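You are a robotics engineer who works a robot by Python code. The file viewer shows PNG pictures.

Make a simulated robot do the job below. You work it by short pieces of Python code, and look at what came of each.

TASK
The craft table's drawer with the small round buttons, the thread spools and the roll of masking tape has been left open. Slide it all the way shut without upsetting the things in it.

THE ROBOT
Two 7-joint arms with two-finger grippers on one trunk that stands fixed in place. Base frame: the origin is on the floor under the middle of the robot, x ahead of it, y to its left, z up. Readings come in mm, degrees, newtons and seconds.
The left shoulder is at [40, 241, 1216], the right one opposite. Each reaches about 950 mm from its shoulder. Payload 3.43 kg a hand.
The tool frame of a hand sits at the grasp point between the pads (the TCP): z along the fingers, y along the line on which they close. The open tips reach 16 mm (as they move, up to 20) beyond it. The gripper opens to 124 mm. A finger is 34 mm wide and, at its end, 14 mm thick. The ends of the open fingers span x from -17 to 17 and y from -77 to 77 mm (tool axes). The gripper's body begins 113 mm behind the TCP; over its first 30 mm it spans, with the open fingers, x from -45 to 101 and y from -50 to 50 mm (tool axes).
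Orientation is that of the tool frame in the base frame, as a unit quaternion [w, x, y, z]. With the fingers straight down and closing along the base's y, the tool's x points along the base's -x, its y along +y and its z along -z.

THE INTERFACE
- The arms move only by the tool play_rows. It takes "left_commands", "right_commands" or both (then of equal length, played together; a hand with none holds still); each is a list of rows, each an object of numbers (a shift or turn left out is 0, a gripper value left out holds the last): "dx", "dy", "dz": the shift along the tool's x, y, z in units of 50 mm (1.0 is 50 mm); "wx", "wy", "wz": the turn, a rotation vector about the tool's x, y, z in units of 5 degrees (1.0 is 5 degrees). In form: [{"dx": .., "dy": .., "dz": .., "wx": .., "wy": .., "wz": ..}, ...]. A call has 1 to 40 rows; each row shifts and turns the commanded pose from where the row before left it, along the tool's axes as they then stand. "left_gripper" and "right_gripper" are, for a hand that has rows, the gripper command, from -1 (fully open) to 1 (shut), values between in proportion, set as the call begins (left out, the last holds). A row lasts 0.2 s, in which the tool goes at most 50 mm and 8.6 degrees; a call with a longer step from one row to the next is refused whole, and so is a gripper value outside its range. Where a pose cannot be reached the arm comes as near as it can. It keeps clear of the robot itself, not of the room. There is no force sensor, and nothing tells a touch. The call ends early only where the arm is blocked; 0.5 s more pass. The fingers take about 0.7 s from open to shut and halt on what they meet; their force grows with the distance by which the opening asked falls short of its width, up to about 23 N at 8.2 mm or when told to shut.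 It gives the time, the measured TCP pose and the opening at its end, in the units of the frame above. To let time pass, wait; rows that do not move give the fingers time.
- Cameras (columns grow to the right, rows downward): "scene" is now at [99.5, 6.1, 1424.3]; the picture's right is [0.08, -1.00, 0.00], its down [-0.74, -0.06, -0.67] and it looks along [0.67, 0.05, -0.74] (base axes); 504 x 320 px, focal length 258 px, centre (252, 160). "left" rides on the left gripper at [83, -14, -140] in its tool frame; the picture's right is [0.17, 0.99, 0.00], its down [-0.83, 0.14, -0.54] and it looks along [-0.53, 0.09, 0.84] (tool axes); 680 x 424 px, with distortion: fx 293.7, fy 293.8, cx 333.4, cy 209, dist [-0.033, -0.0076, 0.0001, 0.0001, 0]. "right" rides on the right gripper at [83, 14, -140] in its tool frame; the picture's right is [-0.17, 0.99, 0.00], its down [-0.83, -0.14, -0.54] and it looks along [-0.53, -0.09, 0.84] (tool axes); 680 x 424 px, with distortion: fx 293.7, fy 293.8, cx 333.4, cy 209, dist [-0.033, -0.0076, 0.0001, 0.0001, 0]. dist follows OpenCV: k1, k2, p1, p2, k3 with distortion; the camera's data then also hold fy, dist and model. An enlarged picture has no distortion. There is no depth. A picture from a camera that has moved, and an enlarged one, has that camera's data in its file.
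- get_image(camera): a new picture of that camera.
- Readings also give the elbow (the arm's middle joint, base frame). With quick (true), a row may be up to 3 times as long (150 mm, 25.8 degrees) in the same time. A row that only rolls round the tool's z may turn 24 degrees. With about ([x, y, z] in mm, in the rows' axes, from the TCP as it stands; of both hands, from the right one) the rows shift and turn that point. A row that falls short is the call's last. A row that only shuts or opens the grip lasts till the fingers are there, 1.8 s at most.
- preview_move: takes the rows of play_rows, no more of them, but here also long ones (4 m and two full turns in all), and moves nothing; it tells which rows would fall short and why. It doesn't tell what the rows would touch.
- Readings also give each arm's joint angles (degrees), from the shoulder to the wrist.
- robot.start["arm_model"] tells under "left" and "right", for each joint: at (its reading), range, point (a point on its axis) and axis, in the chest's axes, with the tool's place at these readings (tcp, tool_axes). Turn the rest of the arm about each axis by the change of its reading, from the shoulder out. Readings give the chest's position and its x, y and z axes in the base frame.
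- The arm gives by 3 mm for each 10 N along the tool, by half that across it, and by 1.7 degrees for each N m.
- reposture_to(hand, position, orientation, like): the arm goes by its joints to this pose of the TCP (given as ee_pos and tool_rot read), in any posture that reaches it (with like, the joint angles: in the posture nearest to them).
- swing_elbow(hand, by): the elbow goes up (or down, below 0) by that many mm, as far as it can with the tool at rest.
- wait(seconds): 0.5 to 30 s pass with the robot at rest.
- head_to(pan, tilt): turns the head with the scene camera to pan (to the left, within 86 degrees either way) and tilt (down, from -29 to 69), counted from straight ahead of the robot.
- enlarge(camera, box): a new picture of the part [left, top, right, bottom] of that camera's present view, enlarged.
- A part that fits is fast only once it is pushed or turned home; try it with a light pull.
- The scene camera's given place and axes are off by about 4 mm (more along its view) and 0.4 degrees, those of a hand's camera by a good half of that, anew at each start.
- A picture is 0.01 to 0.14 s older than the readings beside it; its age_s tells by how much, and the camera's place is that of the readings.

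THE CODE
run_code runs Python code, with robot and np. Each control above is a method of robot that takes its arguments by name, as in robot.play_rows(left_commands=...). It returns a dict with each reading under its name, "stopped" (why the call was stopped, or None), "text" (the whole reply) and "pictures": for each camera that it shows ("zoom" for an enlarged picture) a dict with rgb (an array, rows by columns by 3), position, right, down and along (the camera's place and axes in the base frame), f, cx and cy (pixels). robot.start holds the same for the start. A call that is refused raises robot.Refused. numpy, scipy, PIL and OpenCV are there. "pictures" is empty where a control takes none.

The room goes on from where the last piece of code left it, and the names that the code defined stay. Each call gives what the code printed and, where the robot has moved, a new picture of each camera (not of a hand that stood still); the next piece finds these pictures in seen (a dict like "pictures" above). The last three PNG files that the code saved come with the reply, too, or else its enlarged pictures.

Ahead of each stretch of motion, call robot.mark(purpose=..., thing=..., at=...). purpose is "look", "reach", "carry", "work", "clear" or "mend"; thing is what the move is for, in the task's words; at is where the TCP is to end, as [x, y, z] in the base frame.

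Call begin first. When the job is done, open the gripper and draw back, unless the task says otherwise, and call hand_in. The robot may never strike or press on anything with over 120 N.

Request:
begin()

```text
The code runs in /workdir/runs/start0.
time: 0.0
left_ee_pos: [492.3, 252.5, 898.1]
left_tool_rot: [0.0, 0.0, 1.0, 0.0]
left_width: 124.1
left_joint angles: [60.3, 49.1, -62.9, 108.7, 115.9, -123.3, 96.6]
left_elbow: [271.9, 499.1, 1097.9]
right_ee_pos: [579.2, -200.0, 845.9]
right_tool_rot: [0.0, 0.0, 1.0, 0.0]
right_width: 124.1
right_joint angles: [65.3, 34.8, -71.8, 85.9, 106.3, -112.2, 84.2]
right_elbow: [335.1, -423.0, 1090.5]
chest position: [-0.5, 0.7, 1216.1]
chest axes: [[1.0, 0.0, 0.0], [0.0, 1.0, 0.0], [0.0, 0.0, 1.0]]
head pan, tilt: [4.4, 47.9]
at 0 s; pictures: scene, right, left
```

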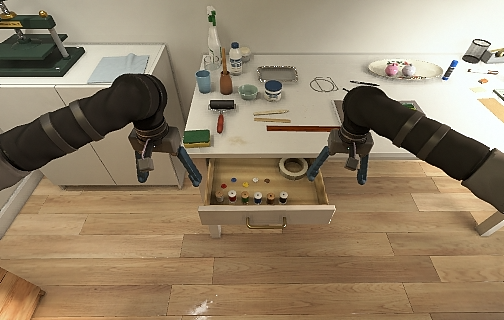

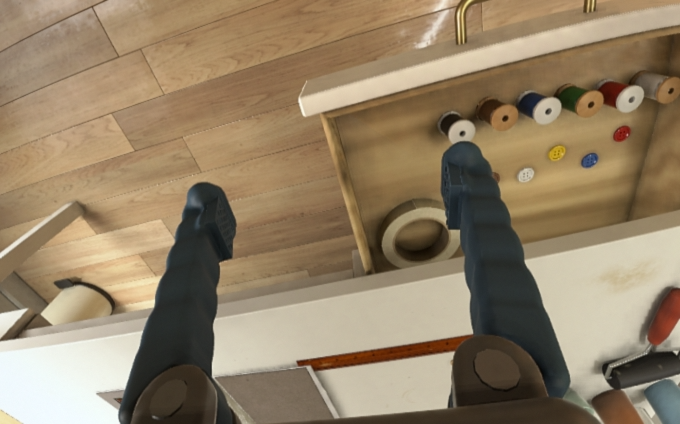

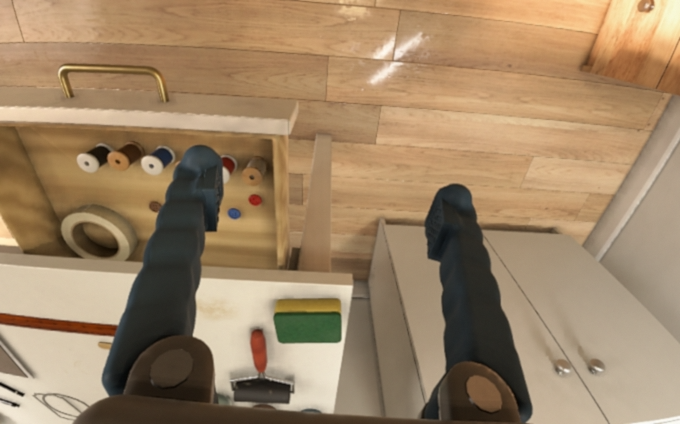

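```python
from PIL import Image
print(robot.start.keys())
for k,p in robot.start['pictures'].items():
    print(k,{a:(np.round(b,4).tolist() if not isinstance(b,str) else b) for a,b in p.items() if a!='rgb'})
print(robot.start['arm_model'])
Z1=robot.enlarge(camera='scene',box=[180,130,350,250])
print({a:b for a,b in Z1['pictures']['zoom'].items() if a!='rgb'},Z1['pictures']['zoom']['rgb'].shape)
Z2=robot.enlarge(camera='left',box=[0,40,340,300])
print({a:b for a,b in Z2['pictures']['zoom'].items() if a!='rgb'},Z2['pictures']['zoom']['rgb'].shape)
Z3=robot.enlarge(camera='right',box=[280,0,680,300])
print({a:b for a,b in Z3['pictures']['zoom'].items() if a!='rgb'},Z3['pictures']['zoom']['rgb'].shape)
```

```text
dict_keys(['stopped', 'text', 'time', 'left_ee_pos', 'left_tool_rot', 'left_width', 'left_joint angles', 'left_elbow', 'right_ee_pos', 'right_tool_rot', 'right_width', 'right_joint angles', 'right_elbow', 'chest position', 'chest axes', 'head pan, tilt', 'pictures', 'arm_model'])
scene {'position': [99.5, 6.1, 1424.3], 'right': [0.0773, -0.997, 0.0], 'down': [-0.7393, -0.0573, -0.6709], 'along': [0.6689, 0.0518, -0.7415], 'f': 258.5, 'cx': 252.0, 'cy': 160.0, 'age_s': 0.04}
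right {'position': [497.0, -187.4, 985.1], 'right': [0.1664, 0.9861, 0.0006], 'down': [0.8302, -0.1406, 0.5394], 'along': [0.5319, -0.0892, -0.842], 'f': 293.7, 'cx': 333.4, 'cy': 209.0, 'fy': 293.8, 'dist': [-0.033, -0.0076, 0.0001, 0.0001, 0.0], 'model': 'radial', 'age_s': 0.044}
left {'position': [408.9, 238.1, 1037.8], 'right': [-0.165, 0.9863, 0.0006], 'down': [0.8304, 0.1386, 0.5397], 'along': [0.5322, 0.0896, -0.8419], 'f': 293.7, 'cx': 333.4, 'cy': 209.0, 'fy': 293.8, 'dist': [-0.033, -0.0076, 0.0001, 0.0001, 0.0], 'model': 'radial', 'age_s': 0.044}
{'left': {'at': [60.28, 49.13, -62.94, 108.74, 115.91, -123.34, 96.56], 'range': [[-66.0, 170.0], [-23.0, 147.0], [-147.0, 147.0], [2.0, 144.0], [-164.0, 164.0], [-164.0, 164.0], [-172.0, 172.0]], 'point': [[40.0, 168.3, 0.0], [40.0, 241.2, 0.0], [102.4, 324.3, -35.7], [273.5, 500.0, -116.9], [360.7, 431.9, -108.6], [493.0, 252.1, -71.9], [493.0, 252.1, -126.9]], 'axis': [[0.0, -1.0, 0.0], [0.4958, 0.0, 0.8684], [-0.5683, -0.7561, 0.3245], [-0.1428, -0.2977, -0.9439], [-0.5848, 0.7948, -0.1623], [-0.8605, 0.0983, 0.5], [-0.0002, 0.0003, 1.0]], 'slides': [False, False, False, False, False, False, False], 'tcp': [493.0, 252.0, -316.9], 'tool_axes': [[-1.0, -0.0009, -0.0002], [-0.0009, 1.0, -0.0003], [0.0002, -0.0003, -1.0]]}, 'right': {'at': [65.27, 34.81, -71.79, 85.95, 106.34, -112.15, 84.24], 'range': [[-66.0, 170.0], [-23.0, 147.0], [-147.0, 147.0], [2.0, 144.0], [-164.0, 164.0], [-164.0, 164.0], [-172.0, 172.0]], 'point': [[40.0, -168.4, 0.0], [40.0, -241.3, 0.0], [121.9, -304.0, -37.7], [332.6, -426.0, -124.0], [426.3, -366.9, -131.4], [578.9, -200.0, -124.0], [578.9, -200.1, -179.0]], 'axis': [[0.0, -1.0, 0.0], [-0.4184, 0.0, -0.9083], [0.7457, -0.5709, -0.3435], [0.2354, -0.2566, 0.9374], [0.6744, 0.7377, 0.0325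], [0.8615, -0.0875, -0.5001], [0.0, -0.0001, -1.0]], 'slides': [False, False, False, False, False, False, False], 'tcp': [578.9, -200.1, -369.0], 'tool_axes': [[-1.0, 0.0006, 0.0], [0.0006, 1.0, -0.0001], [0.0, -0.0001, -1.0]]}}
{'position': array([  99.5,    6.1, 1424.3]), 'right': array([ 0.0773, -0.997 ,  0.    ]), 'down': array([-0.7393, -0.0573, -0.6709]), 'along': array([ 0.6689,  0.0518, -0.7415]), 'f': 689.4, 'cx': 217.3, 'cy': 80.0, 'age_s': 0.04} (320, 504, 3)
{'position': array([ 408.9,  238.1, 1037.8]), 'right': array([-1.650e-01,  9.863e-01,  6.000e-04]), 'down': array([0.8304, 0.1386, 0.5397]), 'along': array([ 0.5322,  0.0896, -0.8419]), 'f': 436.4, 'cx': 599.1, 'cy': 277.6, 'age_s': 0.044} (423, 680, 3)
{'position': array([ 497. , -187.4,  985.1]), 'right': array([1.664e-01, 9.861e-01, 6.000e-04]), 'down': array([ 0.8302, -0.1406,  0.5394]), 'along': array([ 0.5319, -0.0892, -0.842 ]), 'f': 366.3, 'cx': 176.9, 'cy': 299.8, 'age_s': 0.044} (423, 680, 3)
at 0 s; pictures: 002_zoom.png, 003_zoom.png, 004_zoom.png
```

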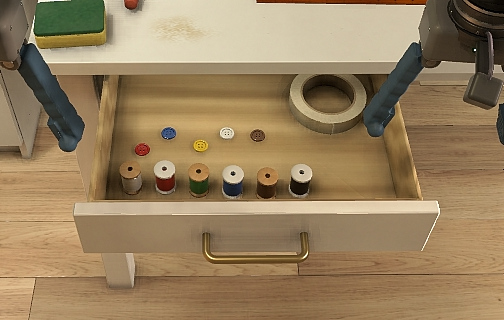

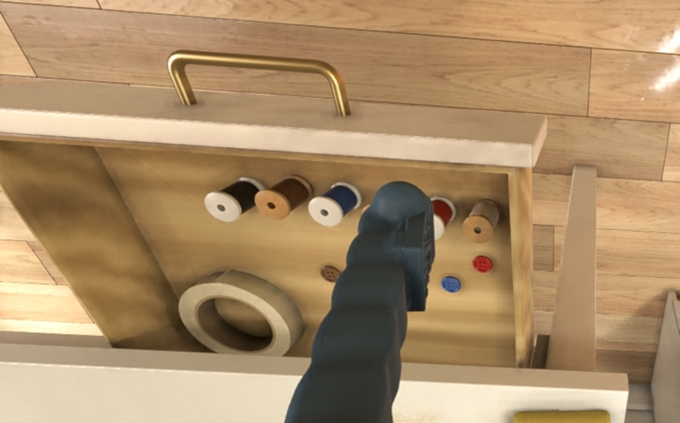

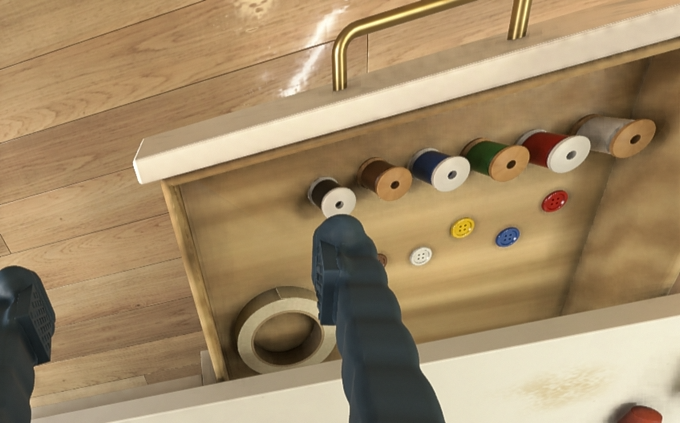

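```python
def ray(p,u,v):
    d=np.array(p['along'])+np.array(p['right'])*(u-p['cx'])/p['f']+np.array(p['down'])*(v-p['cy'])/p['f']
    return np.array(p['position'],float),d/np.linalg.norm(d)
def tri(*obs):
    A=np.zeros((3,3));b=np.zeros(3);R=[]
    for p,u,v in obs:
        o,d=ray(p,u,v);M=np.eye(3)-np.outer(d,d);A+=M;b+=M@o;R.append((o,M))
    x=np.linalg.solve(A,b)
    return np.round(x,1),[round(float(np.linalg.norm(M@(x-o))),1) for o,M in R]
def onz(p,u,v,z):
    o,d=ray(p,u,v);return np.round(o+d*(z-o[2])/d[2],1)
def proj(p,X):
    r=np.array(X,float)-p['position'];z=r@p['along']
    return np.round([p['cx']+p['f']*(r@p['right'])/z,p['cy']+p['f']*(r@p['down'])/z],1)
S,L,R=[z['pictures']['zoom'] for z in (Z1,Z2,Z3)]
print('hbase L',tri((S,207,236),(L,343,113),(R,517,37)))
print('hbase R',tri((S,304,235),(L,189,102),(R,339,88)))
print('hcorner R',tri((S,303,257),(L,176,60),(R,345,34)))
print('hcorner L',tri((S,208,258),(L,329,69)))
print('panel top L back',tri((S,75,203),(L,532,167)))
print('panel top L front',tri((S,74,214),(L,533,145)))
print('panel top R back',tri((S,437,201),(R,139,183)))
print('panel top R front',tri((S,439,212),(R,134,161)))
print('panel bot L front',tri((S,84,252),(L,547,117)))
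print('panel bot R front',tri((S,423,250),(R,143,139)))
print('spool black',tri((S,301,172),(L,221,207),(R,339,204)))
print('spool brown',tri((S,267,175),(L,271,205),(R,395,184)))
print('spool blue',tri((S,233,174),(L,324,213),(R,451,174)))
print('spool grey',tri((S,130,169),(L,478,230),(R,635,139)))
print('btn red',tri((S,142,149),(L,482,264),(R,555,201)))
print('btn blue',tri((S,168,133),(L,451,284),(R,508,237)))
Z4=robot.enlarge(camera='scene',box=[170,125,254,205])
Z5=robot.enlarge(camera='left',box=[230,220,400,326])
Z6=robot.enlarge(camera='scene',box=[280,125,364,205])
```

```text
hbase L (array([519.9,  49.8, 672.5]), [1.7, 1.1, 1.0])
hbase R (array([531.2, -69.2, 671.7]), [2.4, 1.1, 1.7])
hcorner R (array([499.7, -67.6, 673.7]), [2.7, 0.6, 2.4])
hcorner L (array([486.4,  47.3, 681.1]), [0.6, 0.6])
panel top L back (array([519.9, 206.7, 727.6]), [1.1, 1.1])
panel top L front (array([504.9, 205.4, 726.8]), [2.0, 2.0])
panel top R back (array([ 564.8, -224.4,  713.7]), [2.4, 2.4])
panel top R front (array([ 548.9, -224.2,  715.1]), [2.4, 2.4])
panel bot L front (array([505.1, 206.6, 636.6]), [1.5, 1.5])
panel bot R front (array([ 548.8, -225.3,  623.5]), [2.1, 2.1])
spool black (array([618.8, -65.5, 678. ]), [2.8, 1.2, 1.8])
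spool brown (array([609.5, -21.2, 678.6]), [2.8, 1.2, 1.8])
spool blue (array([609.3,  23.2, 677.5]), [2.2, 0.9, 1.7])
spool grey (array([605.3, 158.7, 677.2]), [2.5, 1.2, 1.3])
btn red (array([667.3, 155.1, 637.2]), [2.9, 1.6, 1.4])
btn blue (array([699.1, 122.1, 636.9]), [2.7, 1.7, 1.1])
at 0 s; pictures: 005_zoom.png, 006_zoom.png, 007_zoom.png
```

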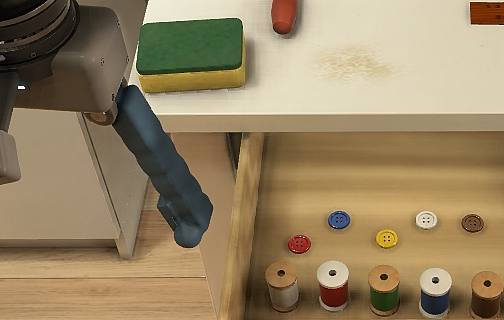

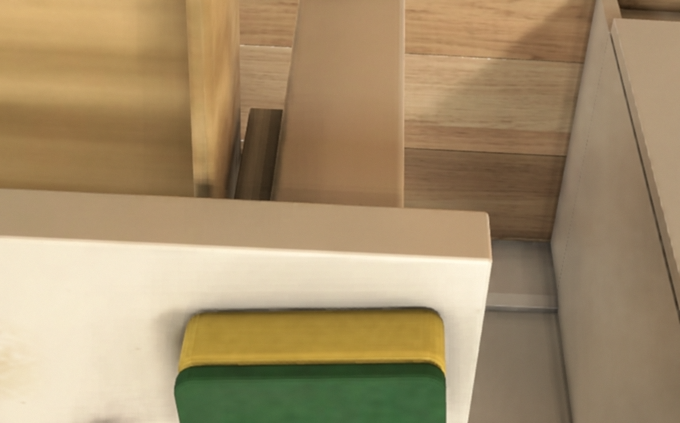

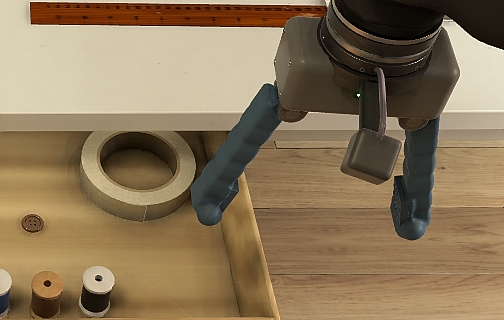

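```python
def plane(p,a,b):
    o,d1=ray(p,*a);_,d2=ray(p,*b);n=np.cross(d1,d2);n/=np.linalg.norm(n);return n,n@o
def line(*pl):
    N=np.array([p[0] for p in pl]);c=np.array([p[1] for p in pl])
    out=[]
    for y in (200,0,-200):
        x=np.linalg.lstsq(N[:,[0,2]],c-N[:,1]*y,rcond=None)[0];out.append([round(x[0],1),y,round(x[1],1)])
    return out
print('table bottom edge',line(plane(S,(60,74),(380,73)),plane(L,(0,343),(627,374)),plane(R,(230,380),(680,294))))
print('table top edge',line(plane(S,(60,63),(380,62)),plane(L,(0,361),(627,392)),plane(R,(230,401),(680,316))))
for z in (715,720,725):
    print(z,'panel top front', onz(S,74,214,z),onz(S,439,212,z),onz(L,533,145,z),onz(R,134,161,z))
    print(z,'panel top back', onz(S,75,203,z),onz(S,437,201,z),onz(L,532,167,z),onz(R,139,183,z))
for z in (725,750):
  print(z,[onz(S,60,74 if z==725 else 63,z),onz(S,380,73 if z==725 else 62,z)],[onz(L,0,343 if z==725 else 361,z),onz(L,627,374 if z==725 else 392,z)],[onz(R,230,380 if z==725 else 401,z),onz(R,680,294 if z==725 else 316,z)])
Z7=robot.enlarge(camera='scene',box=[225,190,309,240])
Z8=robot.enlarge(camera='left',box=[40,50,200,150])
Z9=robot.enlarge(camera='right',box=[300,200,460,300])
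```

```text
table bottom edge [[np.float64(780.4), 200, np.float64(670.9)], [np.float64(767.2), 0, np.float64(703.1)], [np.float64(753.9), -200, np.float64(735.2)]]
table top edge [[np.float64(750.7), 200, np.float64(725.7)], [np.float64(744.2), 0, np.float64(749.6)], [np.float64(737.7), -200, np.float64(773.5)]]
715 panel top front [513.7 207.8 715. ] [ 549.7 -222.   715. ] [506.7 205.4 715. ] [ 548.1 -226.5  715. ]
715 panel top back [528.6 209.8 715. ] [ 564.9 -221.7  715. ] [523.4 206.1 715. ] [ 563.6 -226.4  715. ]
720 panel top front [510.8 206.3 720. ] [ 546.6 -220.4  720. ] [505.2 205.9 720. ] [ 547.1 -225.8  720. ]
720 panel top back [525.6 208.4 720. ] [ 561.6 -220.1  720. ] [521.6 206.5 720. ] [ 562.3 -225.7  720. ]
725 panel top front [507.8 204.9 725. ] [ 543.4 -218.8  725. ] [503.7 206.4 725. ] [ 546.2 -225.   725. ]
725 panel top back [522.6 207.  725. ] [ 558.3 -218.5  725. ] [519.8 207.  725. ] [ 561.1 -224.9  725. ]
725 [array([724.7, 272.1, 725. ]), array([ 760.7, -168. ,  725. ])] [array([ 771.5, -272.5,  725. ]), array([714.1, 317.4, 725. ])] [array([ 762.1, -179.1,  725. ]), array([725.7, 200.6, 725. ])]
750 [array([722.2, 267.2, 750. ]), array([ 757.5, -163.4,  750. ])] [array([ 765.9, -243.6,  750. ]), array([712.7, 315.8, 750. ])] [array([ 763.5, -182.3,  750. ]), array([726.3, 174.7, 750. ])]
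at 0 s; pictures: 008_zoom.png, 009_zoom.png, 010_zoom.png
```

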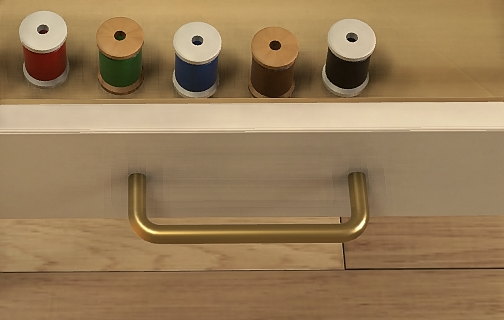

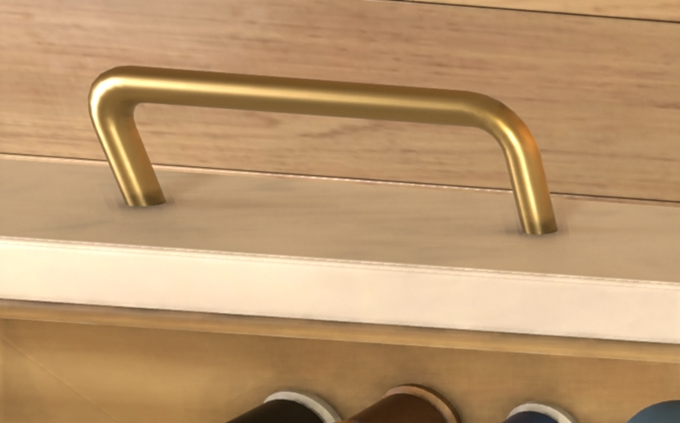

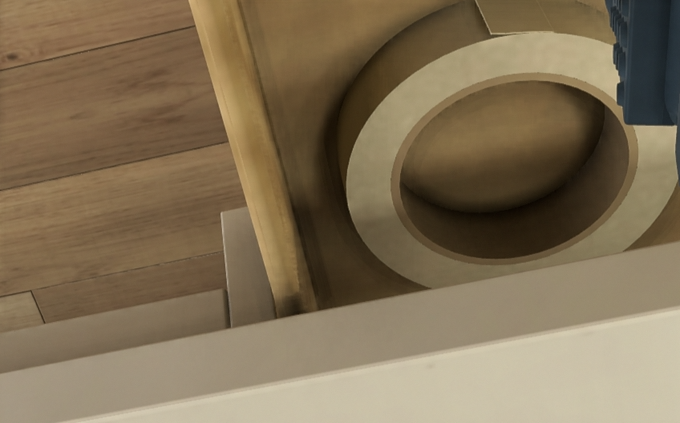

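```python
yaw=np.radians(5.3);U=np.array([np.cos(yaw),np.sin(yaw),0]);V=np.array([-np.sin(yaw),np.cos(yaw),0])
def st(p): p=np.array(p,float);return np.round([p@U,p@V,p[2]],1)
P4,P5,P6,P7,P8,P9=[z['pictures']['zoom'] for z in (Z4,Z5,Z6,Z7,Z8,Z9)]
for z in (600,610,620,630,640,650):
    print(z,'Lrail',st(onz(P5,249,109,z)),st(onz(P5,283,110,z)),'Rrail',st(onz(P9,221,212,z)),st(onz(P9,247,208,z)))
print('leg foot',st(onz(S,108,288,0)),st(onz(S,134,288,0)),st(onz(L,574,166,0)),st(onz(L,597,167,0)))
print('table corner',st(onz(P5,490,213,725)),st(onz(P5,491,259,750)))
print('panel',st([505.2,205.9,720]),st([547.1,-225.8,720]),st([521.6,206.5,720]))
print('hbase',st(tri((P7,137,175),(P8,540,229),(R,517,37))[0]),st(tri((P7,358,174),(P8,145,200),(R,339,88))[0]))
print('bar',line(plane(P7,(170,234),(330,233)),plane(P8,(170,87),(450,106))))
for z in (668,672,676,680):
    print(z,st(onz(P7,170,234,z)),st(onz(P7,330,233,z)),st(onz(P8,170,87,z)),st(onz(P8,450,106,z)),st(onz(R,400,17,z)))
Za=robot.enlarge(camera='scene',box=[195,150,235,185])
Zb=robot.enlarge(camera='left',box=[270,235,340,280])
```

```text
600 Lrail [803.3 146.2 600. ] [802.8 162.8 600. ] Rrail [ 805.9 -286.2  600. ] [ 806.6 -275.4  600. ]
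610 Lrail [794.8 147.5 610. ] [794.2 163.6 610. ] Rrail [ 797.4 -284.8  610. ] [ 798.  -274.3  610. ]
620 Lrail [786.3 148.7 620. ] [785.8 164.5 620. ] Rrail [ 788.9 -283.4  620. ] [ 789.4 -273.2  620. ]
630 Lrail [777.7 149.9 630. ] [777.2 165.3 630. ] Rrail [ 780.3 -282.   630. ] [ 780.9 -272.1  630. ]
640 Lrail [769.1 151.1 640. ] [768.6 166.2 640. ] Rrail [ 771.8 -280.6  640. ] [ 772.4 -271.   640. ]
650 Lrail [760.6 152.3 650. ] [760.1 167.  650. ] Rrail [ 763.3 -279.2  650. ] [ 763.8 -269.8  650. ]
leg foot [778.  225.8   0. ] [777.1 168.9   0. ] [776.2 164.4   0. ] [774.6 220.2   0. ]
table corner [740.4 250.9 725. ] [737.9 249.5 750. ]
panel [522.1 158.4 720. ] [ 523.9 -275.4  720. ] [538.4 157.4 720. ]
hbase [523.3   2.2 673.1] [ 523.2 -118.1  672.7]
bar [[np.float64(467.3), 200, np.float64(690.2)], [np.float64(489.5), 0, np.float64(679.9)], [np.float64(511.8), -200, np.float64(669.6)]]
668 [493.9 -13.4 668. ] [493.2 -98.6 668. ] [ 489.8 -101.2  668. ] [489.  -19.3 668. ] [490.1 -76.7 668. ]
672 [491.8 -13.3 672. ] [491.1 -98.1 672. ] [489.2 -97.9 672. ] [488.3 -16.9 672. ] [489.9 -78.7 672. ]
676 [489.8 -13.3 676. ] [489.  -97.6 676. ] [488.5 -94.6 676. ] [487.7 -14.5 676. ] [489.7 -80.7 676. ]
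680 [487.7 -13.2 680. ] [486.9 -97.1 680. ] [487.9 -91.4 680. ] [487.1 -12.1 680. ] [489.6 -82.7 680. ]
at 0 s; pictures: 011_zoom.png, 012_zoom.png
```

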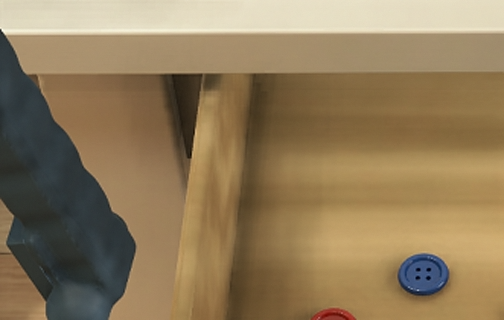

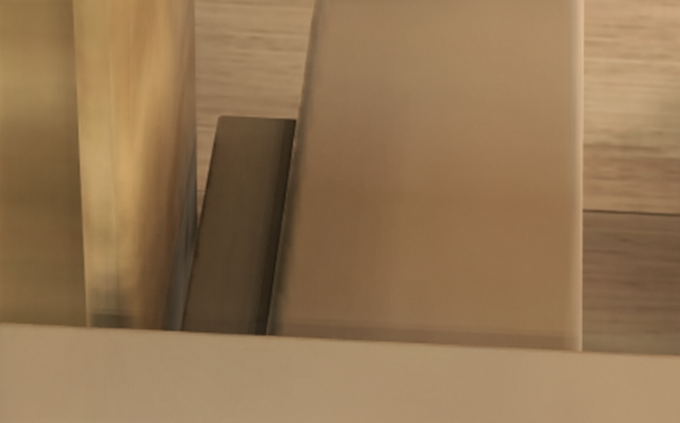

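```python
from scipy.spatial.transform import Rotation as Rot, Slerp
def q2R(q): return Rot.from_quat([q[1],q[2],q[3],q[0]])
def W(s,t,z): return U*s+V*t+np.array([0,0,z])
def rows_from(Ps,Rs):
    out=[]
    for i in range(len(Ps)-1):
        d=Rs[i].inv().apply(Ps[i+1]-Ps[i])/50;w=np.degrees((Rs[i].inv()*Rs[i+1]).as_rotvec())/5
        out.append(dict(dx=float(d[0]),dy=float(d[1]),dz=float(d[2]),wx=float(w[0]),wy=float(w[1]),wz=float(w[2])))
    return out
R0=q2R(robot.start['right_tool_rot']);p0=np.array(robot.start['right_ee_pos'],float)
Rp=Rot.from_euler('z',yaw)*Rot.from_euler('y',-20,degrees=True)*R0
print(np.round(Rp.as_matrix(),3))
pre=W(450,-58,662)
C=[p0,np.array([490,-120,846.]),W(425,-58,745),pre]
N=13
tt=np.linspace(0,1,N+1);ss=tt*tt*(3-2*tt)
Ps=[(1-s)**3*C[0]+3*(1-s)**2*s*C[1]+3*(1-s)*s*s*C[2]+s**3*C[3] for s in ss]
sl=Slerp([0,1],Rot.concatenate([R0,Rp]));Rs=[sl(s) for s in ss]
for p in Ps: print(st(p))
rows=rows_from(Ps,Rs)
print(max(np.linalg.norm([r['dx'],r['dy'],r['dz']]) for r in rows))
push=Rp.inv().apply(U*265)/50
pv=robot.preview_move(right_commands=rows+[dict(dx=push[0]/6,dy=push[1]/6,dz=push[2]/6)]*6)
print(pv['text'])
```

```text
[[-0.936 -0.092  0.341]
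 [-0.087  0.996  0.032]
 [-0.342  0.    -0.94 ]]
[ 558.2 -252.6  845.9]
[ 554.2 -248.2  845.8]
[ 543.1 -235.6  844.7]
[ 527.  -216.3  840.7]
[ 508.2 -191.7  831.9]
[ 489.  -164.   817.3]
[ 471.6 -135.8  797. ]
[ 457.8 -109.8  772.4]
[448.7 -88.4 745.8]
[444.3 -72.9 719.6]
[444.  -63.5 696.4]
[446.1 -59.3 678.1]
[448.8 -58.1 666.2]
[450. -58. 662.]
0.7764333659380168
right hand would fall short: row 19 (row 19: the arm is stretched; short by 19.0 mm and 0.0 degrees; no clear posture reaches the last pose from here)
at 0 s; pictures: scene
```

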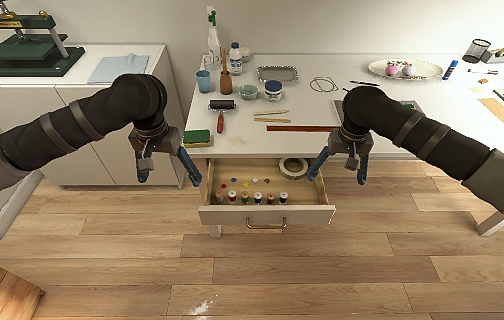

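```python
def Rgrip(a,sgn):
    a=np.radians(a);z=U*np.cos(a)-np.array([0,0,np.sin(a)]);x=V*sgn;y=np.cross(z,x)
    return Rot.from_matrix(np.c_[x,y,z])
def prof(N,r=3):
    v=np.array([min(1,(i+.5)/r,(N-i-.5)/r) for i in range(N)]);return np.r_[0,np.cumsum(v)/v.sum()]
am=robot.start['arm_model']['right'];chest=np.array(robot.start['chest position'])
def fk(q):
    Rr=Rot.identity();t=np.zeros(3);pts=[]
    for i in range(7):
        a=np.array(am['axis'][i]);p=np.array(am['point'][i]);pts.append(Rr.apply(p)+t+chest)
        r=Rot.from_rotvec(a*np.radians(q[i]-am['at'][i]))
        t=t+Rr.apply(p-r.apply(p));Rr=Rr*r
    return Rr.apply(am['tcp'])+t+chest,Rr*Rot.from_matrix(np.array(am['tool_axes']).T),pts
def ik(q,p,Rt):
    q=np.array(q,float)
    for _ in range(30):
        pp,RR,_p=fk(q);e=np.r_[p-pp,(Rt*RR.inv()).as_rotvec()*200]
        if np.linalg.norm(e)<.05:break
        J=np.zeros((6,7))
        for i in range(7):
            d=q.copy();d[i]+=.01;p2,R2,_p=fk(d);J[:,i]=np.r_[p2-pp,(R2*RR.inv()).as_rotvec()*200]/.01
        q+=J.T@np.linalg.solve(J@J.T+.01*np.eye(6),e)
    return q
bar=W(489,-58,675)
plans={}
for sgn in (1,-1):
    Rg=Rgrip(30,sgn);zt=Rg.apply([0,0,1]);pre=bar-zt*50
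    print('turn',np.degrees((R0.inv()*Rg).magnitude()))
    C=[p0,np.array([520,-140,846.]),pre-zt*60+np.array([0,0,20]),pre]
    N=16;ss=prof(N)
    Ps=[(1-s)**3*C[0]+3*(1-s)**2*s*C[1]+3*(1-s)*s*s*C[2]+s**3*C[3] for s in ss]
    sl=Slerp([0,1],Rot.concatenate([R0,Rg]));Rs=[sl(min(s,1)) for s in ss]
    rows=rows_from(Ps,Rs);plans[sgn]=(Ps,Rs,rows)
    P2=[pre,bar]+[bar+U*250*k/5 for k in range(1,6)]
    pv=robot.preview_move(right_commands=rows+rows_from(P2,[Rg]*len(P2)))
    print(sgn,pv['text'])
    q=am['at']
    for i,(p,r) in enumerate(zip(Ps+P2[1:],Rs+[Rg]*6)):
        q=ik(q,p,r)
        if i%4==0 or i>20: print(st(p),np.round(q),np.round(fk(q)[2][3]))
```

```text
turn 100.41182053950385
1 every row is in reach
[ 558.2 -252.6  845.9] [  65.   35.  -72.   86.  106. -112.   84.] [ 332. -425. 1091.]
[ 522.6 -209.3  836.3] [ 58.  41. -69. 103.  93. -98. 102.] [ 295. -459. 1067.]
[ 462.5 -130.9  791.7] [ 38.  41. -70. 122.  52. -86. 139.] [ 232. -458.  991.]
[432.2 -71.  732.9] [ 17.  29. -71. 116.   4. -81. 170.] [ 144. -393.  899.]
[445.7 -58.  700. ] [  9.  20. -69. 103. -20. -77. 190.] [ 109. -341.  869.]
[639. -58. 675.] [ 31.   9. -68.  68. -15. -56. 188.] [ 237. -268.  907.]
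[689. -58. 675.] [ 37.   4. -69.  55. -15. -49. 188.] [ 268. -237.  929.]
[739. -58. 675.] [ 44.  -4. -71.  35. -19. -38. 191.] [ 298. -186.  960.]
turn 108.6192634202486
-1 every row is in reach
[ 558.2 -252.6  845.9] [  65.   35.  -72.   86.  106. -112.   84.] [ 332. -425. 1091.]
[ 522.6 -209.3  836.3] [  63.   34.  -77.  102.   93. -115.   86.] [ 329. -420. 1078.]
[ 462.5 -130.9  791.7] [  57.   26.  -93.  115.   68. -123.   87.] [ 327. -374. 1029.]
[432.2 -71.  732.9] [  54.   17. -114.  111.   39. -120.   78.] [ 324. -321.  997.]
[445.7 -58.  700. ] [  58.   12. -130.  103.   24. -110.   71.] [ 338. -295. 1009.]
[639. -58. 675.] [  67.    1. -136.   68.   21.  -69.   62.] [ 369. -224. 1054.]
[689. -58. 675.] [  67.   -3. -137.   55.   20.  -58.   58.] [ 365. -199. 1051.]
[739. -58. 675.] [  63.   -9. -140.   35.   20.  -42.   51.] [ 348. -162. 1033.]
at 0 s; pictures: scene
```

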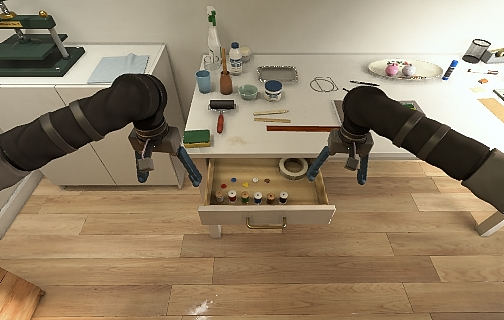

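```python
Ps,Rs,rows=plans[-1];Rg=Rs[-1];zt=Rg.apply([0,0,1]);cmd=Ps[-1].copy()
robot.mark(purpose='reach',thing="the drawer's handle",at=[float(v) for v in np.round(bar)])
r=robot.play_rows(right_commands=rows,right_gripper=0.32)
print(r['text']);print(cmd,st(r['right_ee_pos']),np.degrees((Rg.inv()*q2R(r['right_tool_rot'])).as_rotvec()))
```

```text
time: 3.8
left_ee_pos: [492.4, 252.5, 898.1]
left_tool_rot: [0.0, 0.0, 1.0, 0.0]
left_width: 124.1
left_joint angles: [60.3, 49.1, -62.9, 108.7, 115.9, -123.3, 96.6]
left_elbow: [271.9, 499.1, 1097.9]
right_ee_pos: [448.8, -15.6, 700.4]
right_tool_rot: [-0.37, 0.639, -0.583, 0.339]
right_width: 41.6
right_joint angles: [56.8, 12.9, -127.8, 102.7, 22.7, -110.6, 69.7]
right_elbow: [332.6, -298.2, 1000.7]
right joints allow a turn about the tool's z of: [210.0, -260.0]
chest position: [-0.5, 0.7, 1216.1]
chest axes: [[1.0, 0.0, 0.0], [0.0, 1.0, 0.0], [0.0, 0.0, 1.0]]
head pan, tilt: [4.4, 47.9]
[449.15072729 -16.582579   700.        ] [445.4 -57.  700.4] [ 0.23947389  0.14989836 -0.03426736]
at 4 s; pictures: scene, right
```

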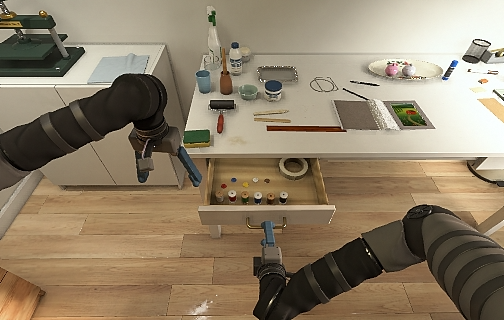

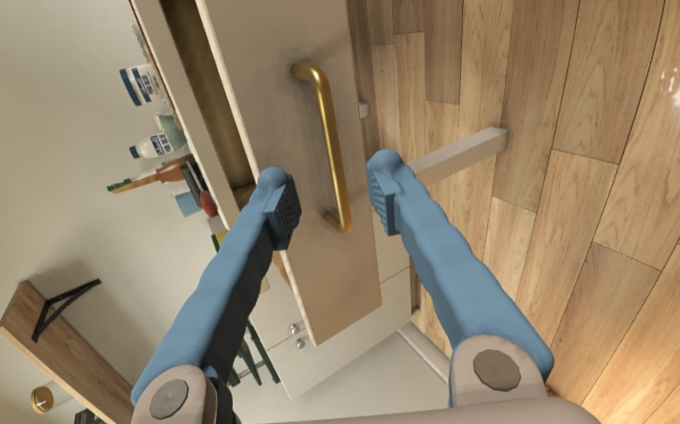

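```python
Zc=robot.enlarge(camera='right',box=[240,40,440,260]);Pc=Zc['pictures']['zoom']
print({a:b for a,b in Pc.items() if a!='rgb'})
for X in [W(489,-20,675),W(489,-58,675),W(489,-98,675),W(523,2,673),W(523,-118,673)]: print(st(X),proj(Pc,X))
```

```text
{'position': array([ 327.6, -109.4,  756.8]), 'right': array([-0.5025,  0.121 , -0.8561]), 'down': array([-0.4706,  0.7924,  0.3883]), 'along': array([ 0.7253,  0.598 , -0.3413]), 'f': 557.1, 'cx': 327.1, 'cy': 326.0, 'age_s': 0.031}
[489. -20. 675.] [340.3 323.8]
[489. -58. 675.] [324.4 237.7]
[489. -98. 675.] [303.9 126.8]
[523.   2. 673.] [314.6 332.7]
[ 523. -118.  673.] [255.1  57.5]
at 4 s; pictures: 020_zoom.png
```

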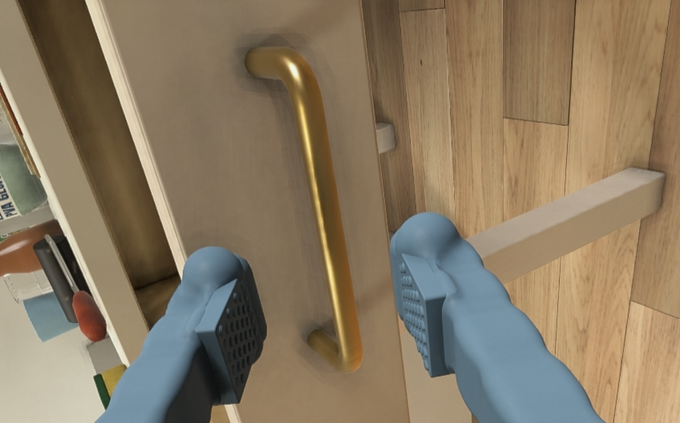

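```python
bar=W(489,-58,672.8)
def line_to(p,N,r=2,**kw):
    global cmd
    Ps=[cmd+(p-cmd)*s for s in prof(N,r)]
    res=robot.play_rows(right_commands=rows_from(Ps,[Rg]*len(Ps)),**kw);cmd=p.copy()
    print('t',res['time'],'stopped',res['stopped'],'cmd',st(cmd),'meas',st(res['right_ee_pos']),'rot',np.round(np.degrees((Rg.inv()*q2R(res['right_tool_rot'])).as_rotvec()),2),'w',res['right_width'])
    return res
g=bar-zt*3
robot.mark(purpose='reach',thing="the drawer's handle",at=[float(v) for v in np.round(g)])
r=line_to(g,5)
r=robot.play_rows(right_commands=[{}],right_gripper=1)
print(r['text']);print(st(r['right_ee_pos']))
```

```text
t 5.2 stopped None cmd [486.4 -58.  674.3] meas [485.7 -57.8 675.3] rot [ 0.24  0.15 -0.03] w 41.6
time: 5.9
left_ee_pos: [492.4, 252.5, 898.0]
left_tool_rot: [0.0, -0.001, 1.0, 0.0]
left_width: 124.1
left_joint angles: [60.3, 49.1, -62.9, 108.7, 115.9, -123.3, 96.6]
left_elbow: [269.9, 503.1, 1099.4]
right_ee_pos: [489.8, -14.6, 674.2]
right_tool_rot: [-0.367, 0.642, -0.583, 0.337]
right_width: 3.8
right_joint angles: [56.9, 11.7, -127.1, 93.4, 18.2, -98.8, 65.2]
right_elbow: [334.3, -289.2, 998.2]
right joints allow a turn about the tool's z of: [210.0, -250.0]
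chest position: [-0.3, 0.7, 1216.1]
chest axes: [[1.0, 0.0, -0.0001], [0.0, 1.0, 0.0], [0.0001, 0.0, 1.0]]
head pan, tilt: [4.4, 47.9]
[486.4 -59.8 674.2]
at 6 s; pictures: scene, right
```

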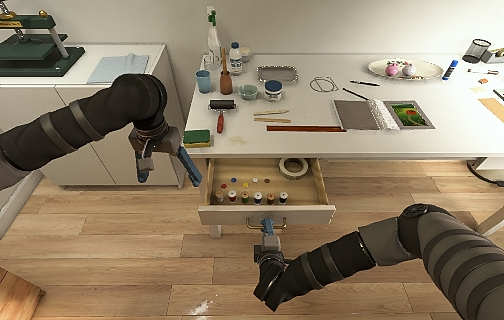

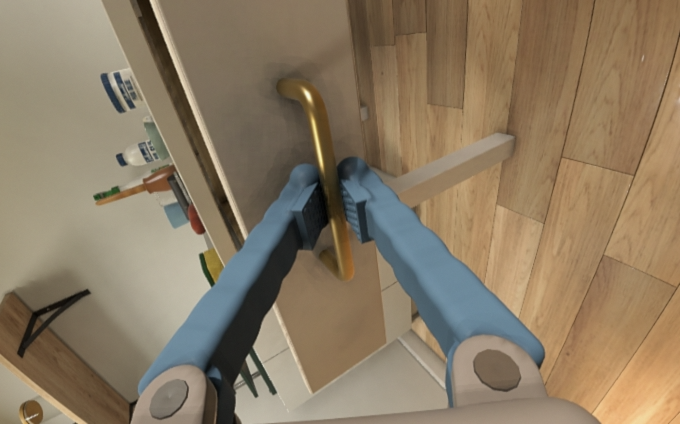

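```python
x=robot.get_image(camera='right');print(x['text'])
Zd=robot.enlarge(camera='right',box=[250,60,430,290])
Ze=robot.enlarge(camera='scene',box=[190,145,345,245])
```

```text
taken
at 6 s; pictures: 025_zoom.png, 026_zoom.png
```

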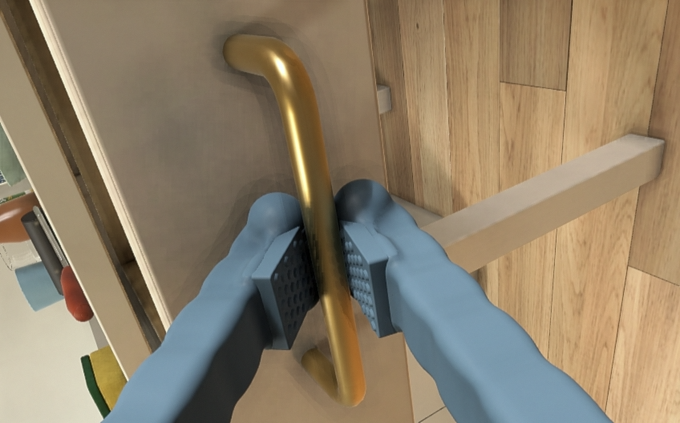

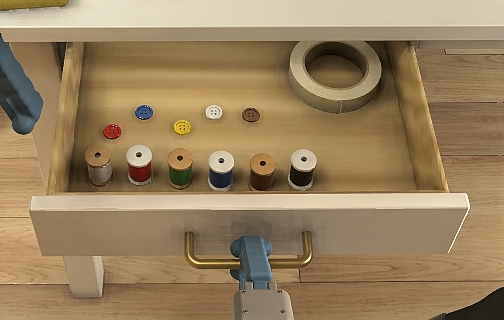

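```python
robot.mark(purpose='work',thing='the drawer',at=[float(v) for v in np.round(g+U*238)])
r=line_to(g+U*160,17,r=4)
Zf=robot.enlarge(camera='scene',box=[190,130,345,230])
```

```text
t 9.7 stopped None cmd [646.4 -58.  674.3] meas [646.2 -57.5 674.1] rot [-0.38  0.08 -0.26] w 3.2
at 10 s; pictures: scene, right, 028_zoom.png
```

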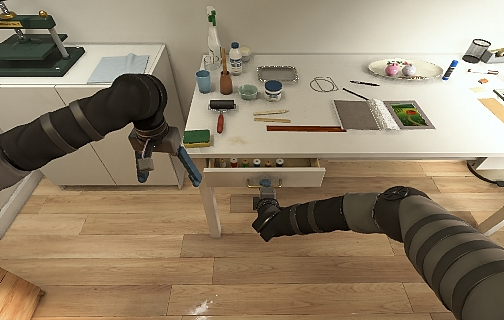

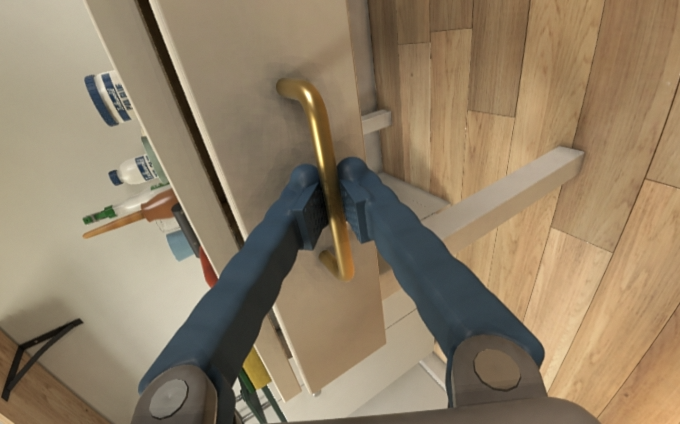

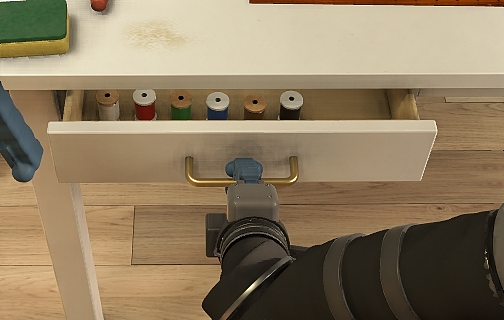

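```python
Zg=robot.enlarge(camera='left',box=[240,200,360,290]);Pg=Zg['pictures']['zoom']
for nm,X in dict(pfront=W(683,158,720),pback=W(699,158,720),pfrontbot=W(683,158,630),railbot=W(777,150,630),tab=W(740,158,725)).items(): print(nm,proj(Pg,X))
Zh=robot.enlarge(camera='scene',box=[295,145,345,195])
```

```text
pfront [292.7 175.3]
pback [293.1 217.5]
pfrontbot [325.   14.8]
railbot [302.7 221.3]
tab [292.  329.1]
at 10 s; pictures: 030_zoom.png, 031_zoom.png
```

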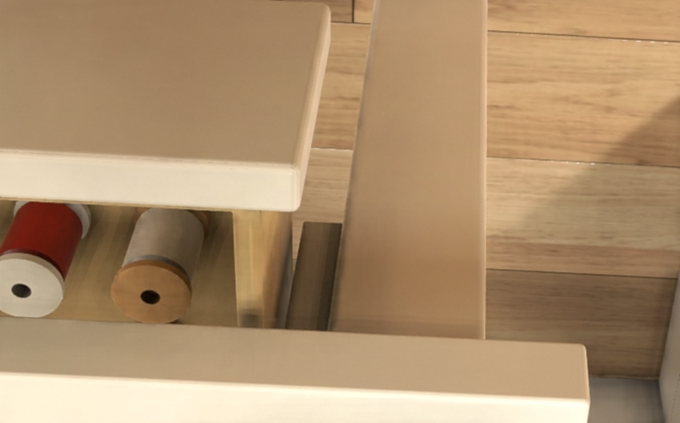

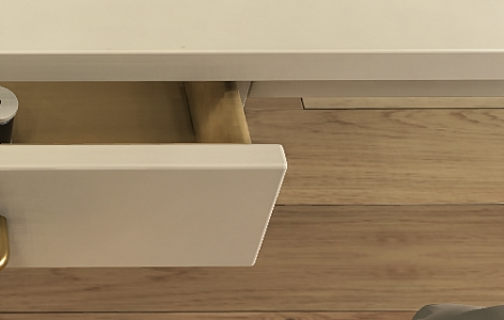

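```python
r=line_to(g+U*234,11,r=4)
Zi=robot.enlarge(camera='left',box=[240,200,360,290]);Pi=Zi['pictures']['zoom']
for s in (752,756,760): print(s,proj(Pi,W(s,158,632)))
Zj=robot.enlarge(camera='scene',box=[190,130,345,230])
```

```text
t 12.2 stopped None cmd [720.4 -58.  674.3] meas [719.6 -57.2 673.9] rot [-0.3  -0.13 -0.14] w 3.2
752 [323.3 174.5]
756 [323.2 182.9]
760 [323.2 191.2]
at 12 s; pictures: scene, right, 033_zoom.png, 034_zoom.png
```

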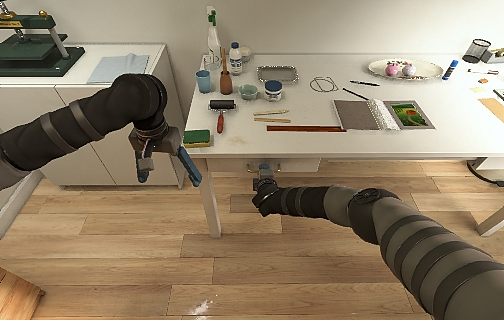

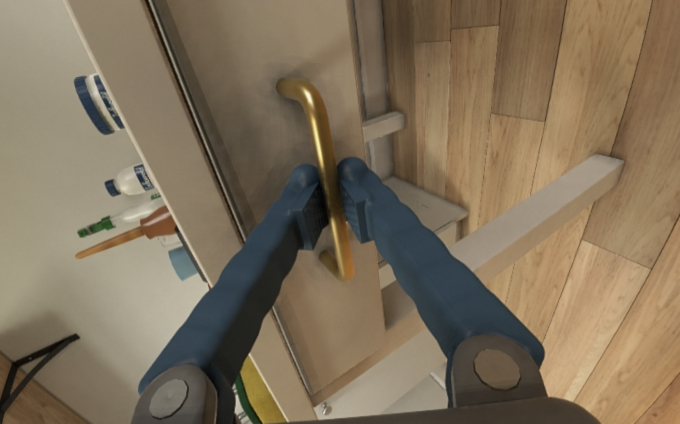

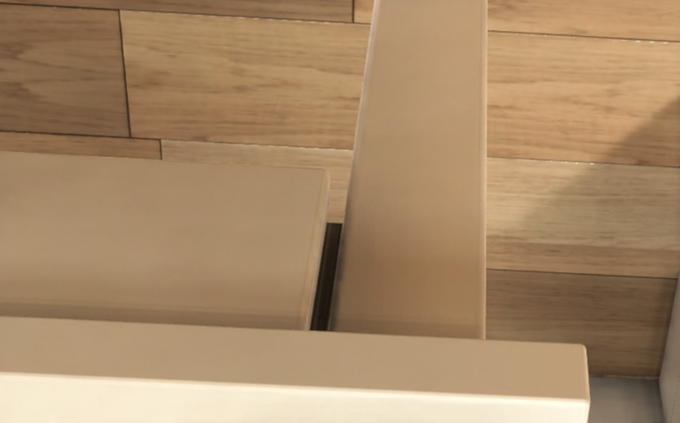

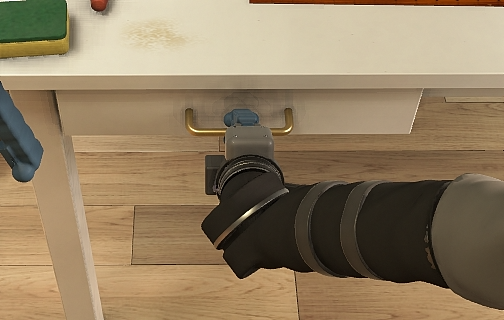

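```python
r=line_to(g+U*245,4,r=2)
Zk=robot.enlarge(camera='left',box=[240,200,360,290])
```

```text
t 13.3 stopped None cmd [731.4 -58.  674.3] meas [728.9 -57.8 673. ] rot [-0.23  0.03 -0.04] w 2.9
at 13 s; pictures: scene, right, 037_zoom.png
```

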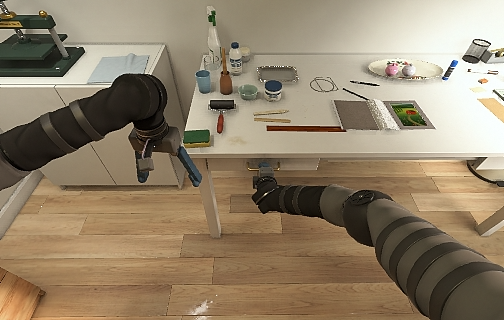

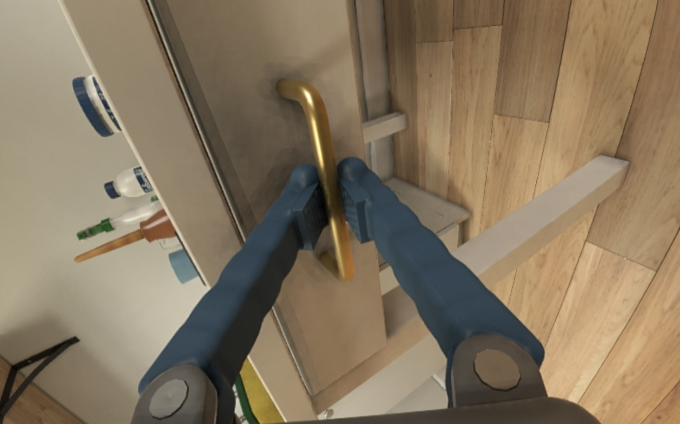

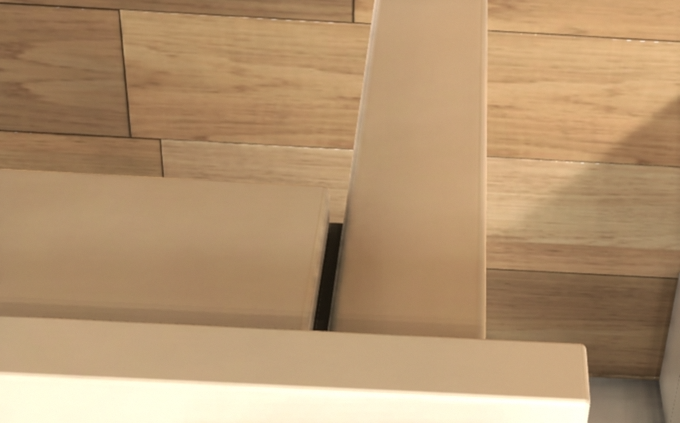

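```python
r=line_to(g+U*248,2,r=1)
Zl=robot.enlarge(camera='left',box=[240,200,360,290])
def edge(P,c0=180,c1=260):
    a=P['rgb'].astype(float)[:,c0:c1].mean(axis=(1,2));d=np.abs(np.diff(a));return [(int(i),round(d[i],1)) for i in np.argsort(-d[150:215])[:4]+150]
for Z in (Zi,Zk,Zl): print(edge(Z['pictures']['zoom'],40,60),edge(Z['pictures']['zoom'],240,260))
```

```text
t 13.9 stopped None cmd [734.4 -58.  674.3] meas [730.7 -57.2 672.3] rot [-0.23  0.03 -0.04] w 1.0
[(153, np.float64(14.8)), (154, np.float64(8.3)), (152, np.float64(7.4)), (155, np.float64(3.3))] [(163, np.float64(2.9)), (166, np.float64(2.3)), (165, np.float64(2.0)), (154, np.float64(1.6))]
[(170, np.float64(17.3)), (171, np.float64(10.8)), (169, np.float64(4.7)), (165, np.float64(2.5))] [(178, np.float64(5.5)), (179, np.float64(4.4)), (168, np.float64(4.2)), (175, np.float64(4.0))]
[(170, np.float64(17.7)), (171, np.float64(11.3)), (169, np.float64(4.3)), (165, np.float64(2.2))] [(179, np.float64(5.0)), (178, np.float64(4.8)), (176, np.float64(4.6)), (183, np.float64(4.4))]
at 14 s; pictures: scene, 040_zoom.png
```

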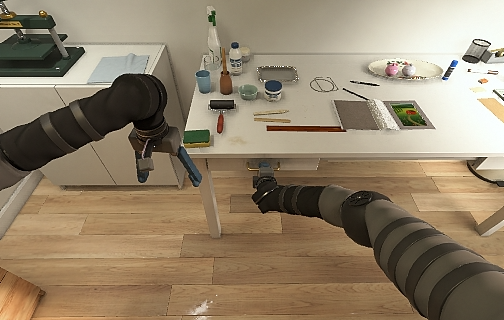

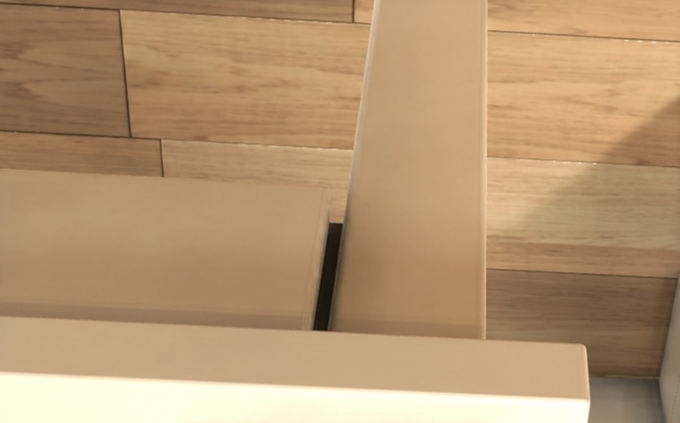

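```python
a=cmd-U*4;b=a-zt*85;c=b-zt*65
robot.mark(purpose='clear',thing="the drawer's handle",at=[float(v) for v in np.round(c)])
Ps=[cmd,cmd-U*2,a,a,a]+[a+(b-a)*s for s in prof(6,2)]
r=robot.play_rows(right_commands=rows_from(Ps,[Rg]*len(Ps)),right_gripper=0.42);cmd=b.copy()
print(r['stopped'],r['right_width'],st(r['right_ee_pos']))
if r['stopped'] is None and r['right_width']>25:
    r=line_to(c,4,r=2,right_gripper=-1)
Zm=robot.enlarge(camera='left',box=[240,200,360,290])
print(edge(Zm['pictures']['zoom'],40,60))
Zn=robot.enlarge(camera='scene',box=[170,90,370,220])
```

```text
None 36.0 [657.8 -56.  718.4]
t 18.1 stopped None cmd [600.5 -58.  749.3] meas [600.5 -58.2 749.8] rot [ 0.06 -0.04 -0.02] w 124.0
[(171, np.float64(18.3)), (170, np.float64(13.2)), (172, np.float64(8.2)), (165, np.float64(2.4))]
at 18 s; pictures: scene, right, 044_zoom.png, 045_zoom.png
```

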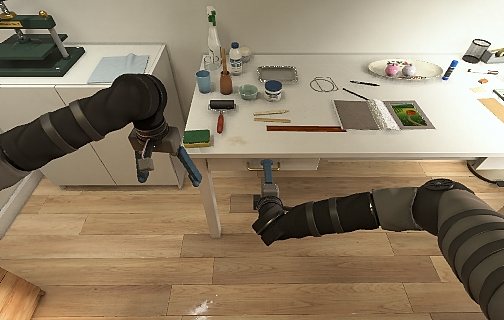

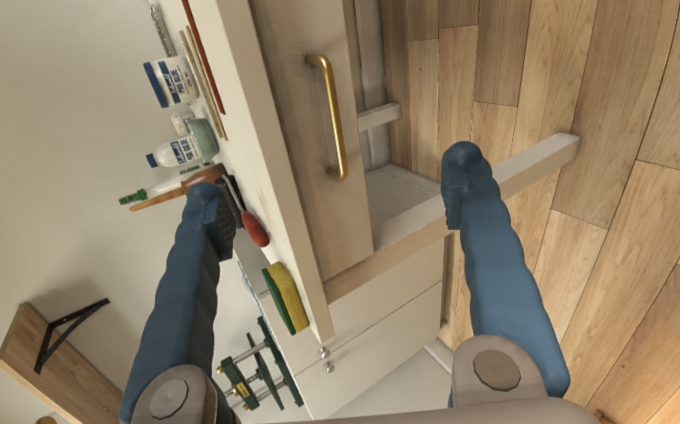

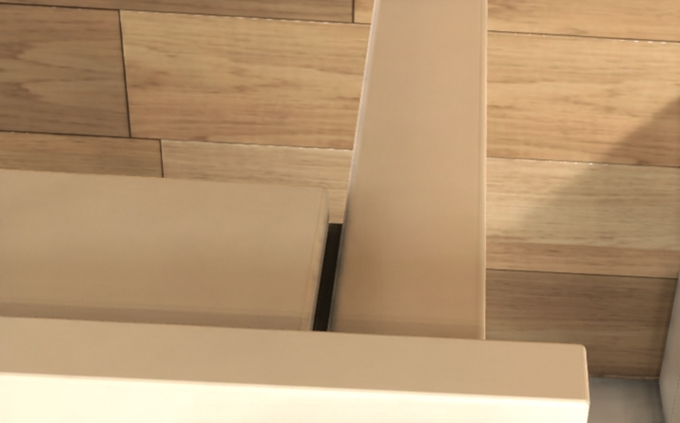

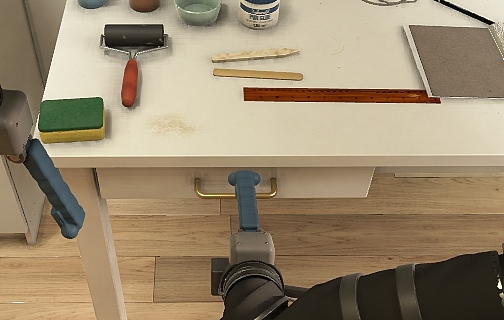

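Request:
hand_in()

```text
Handed in.
```

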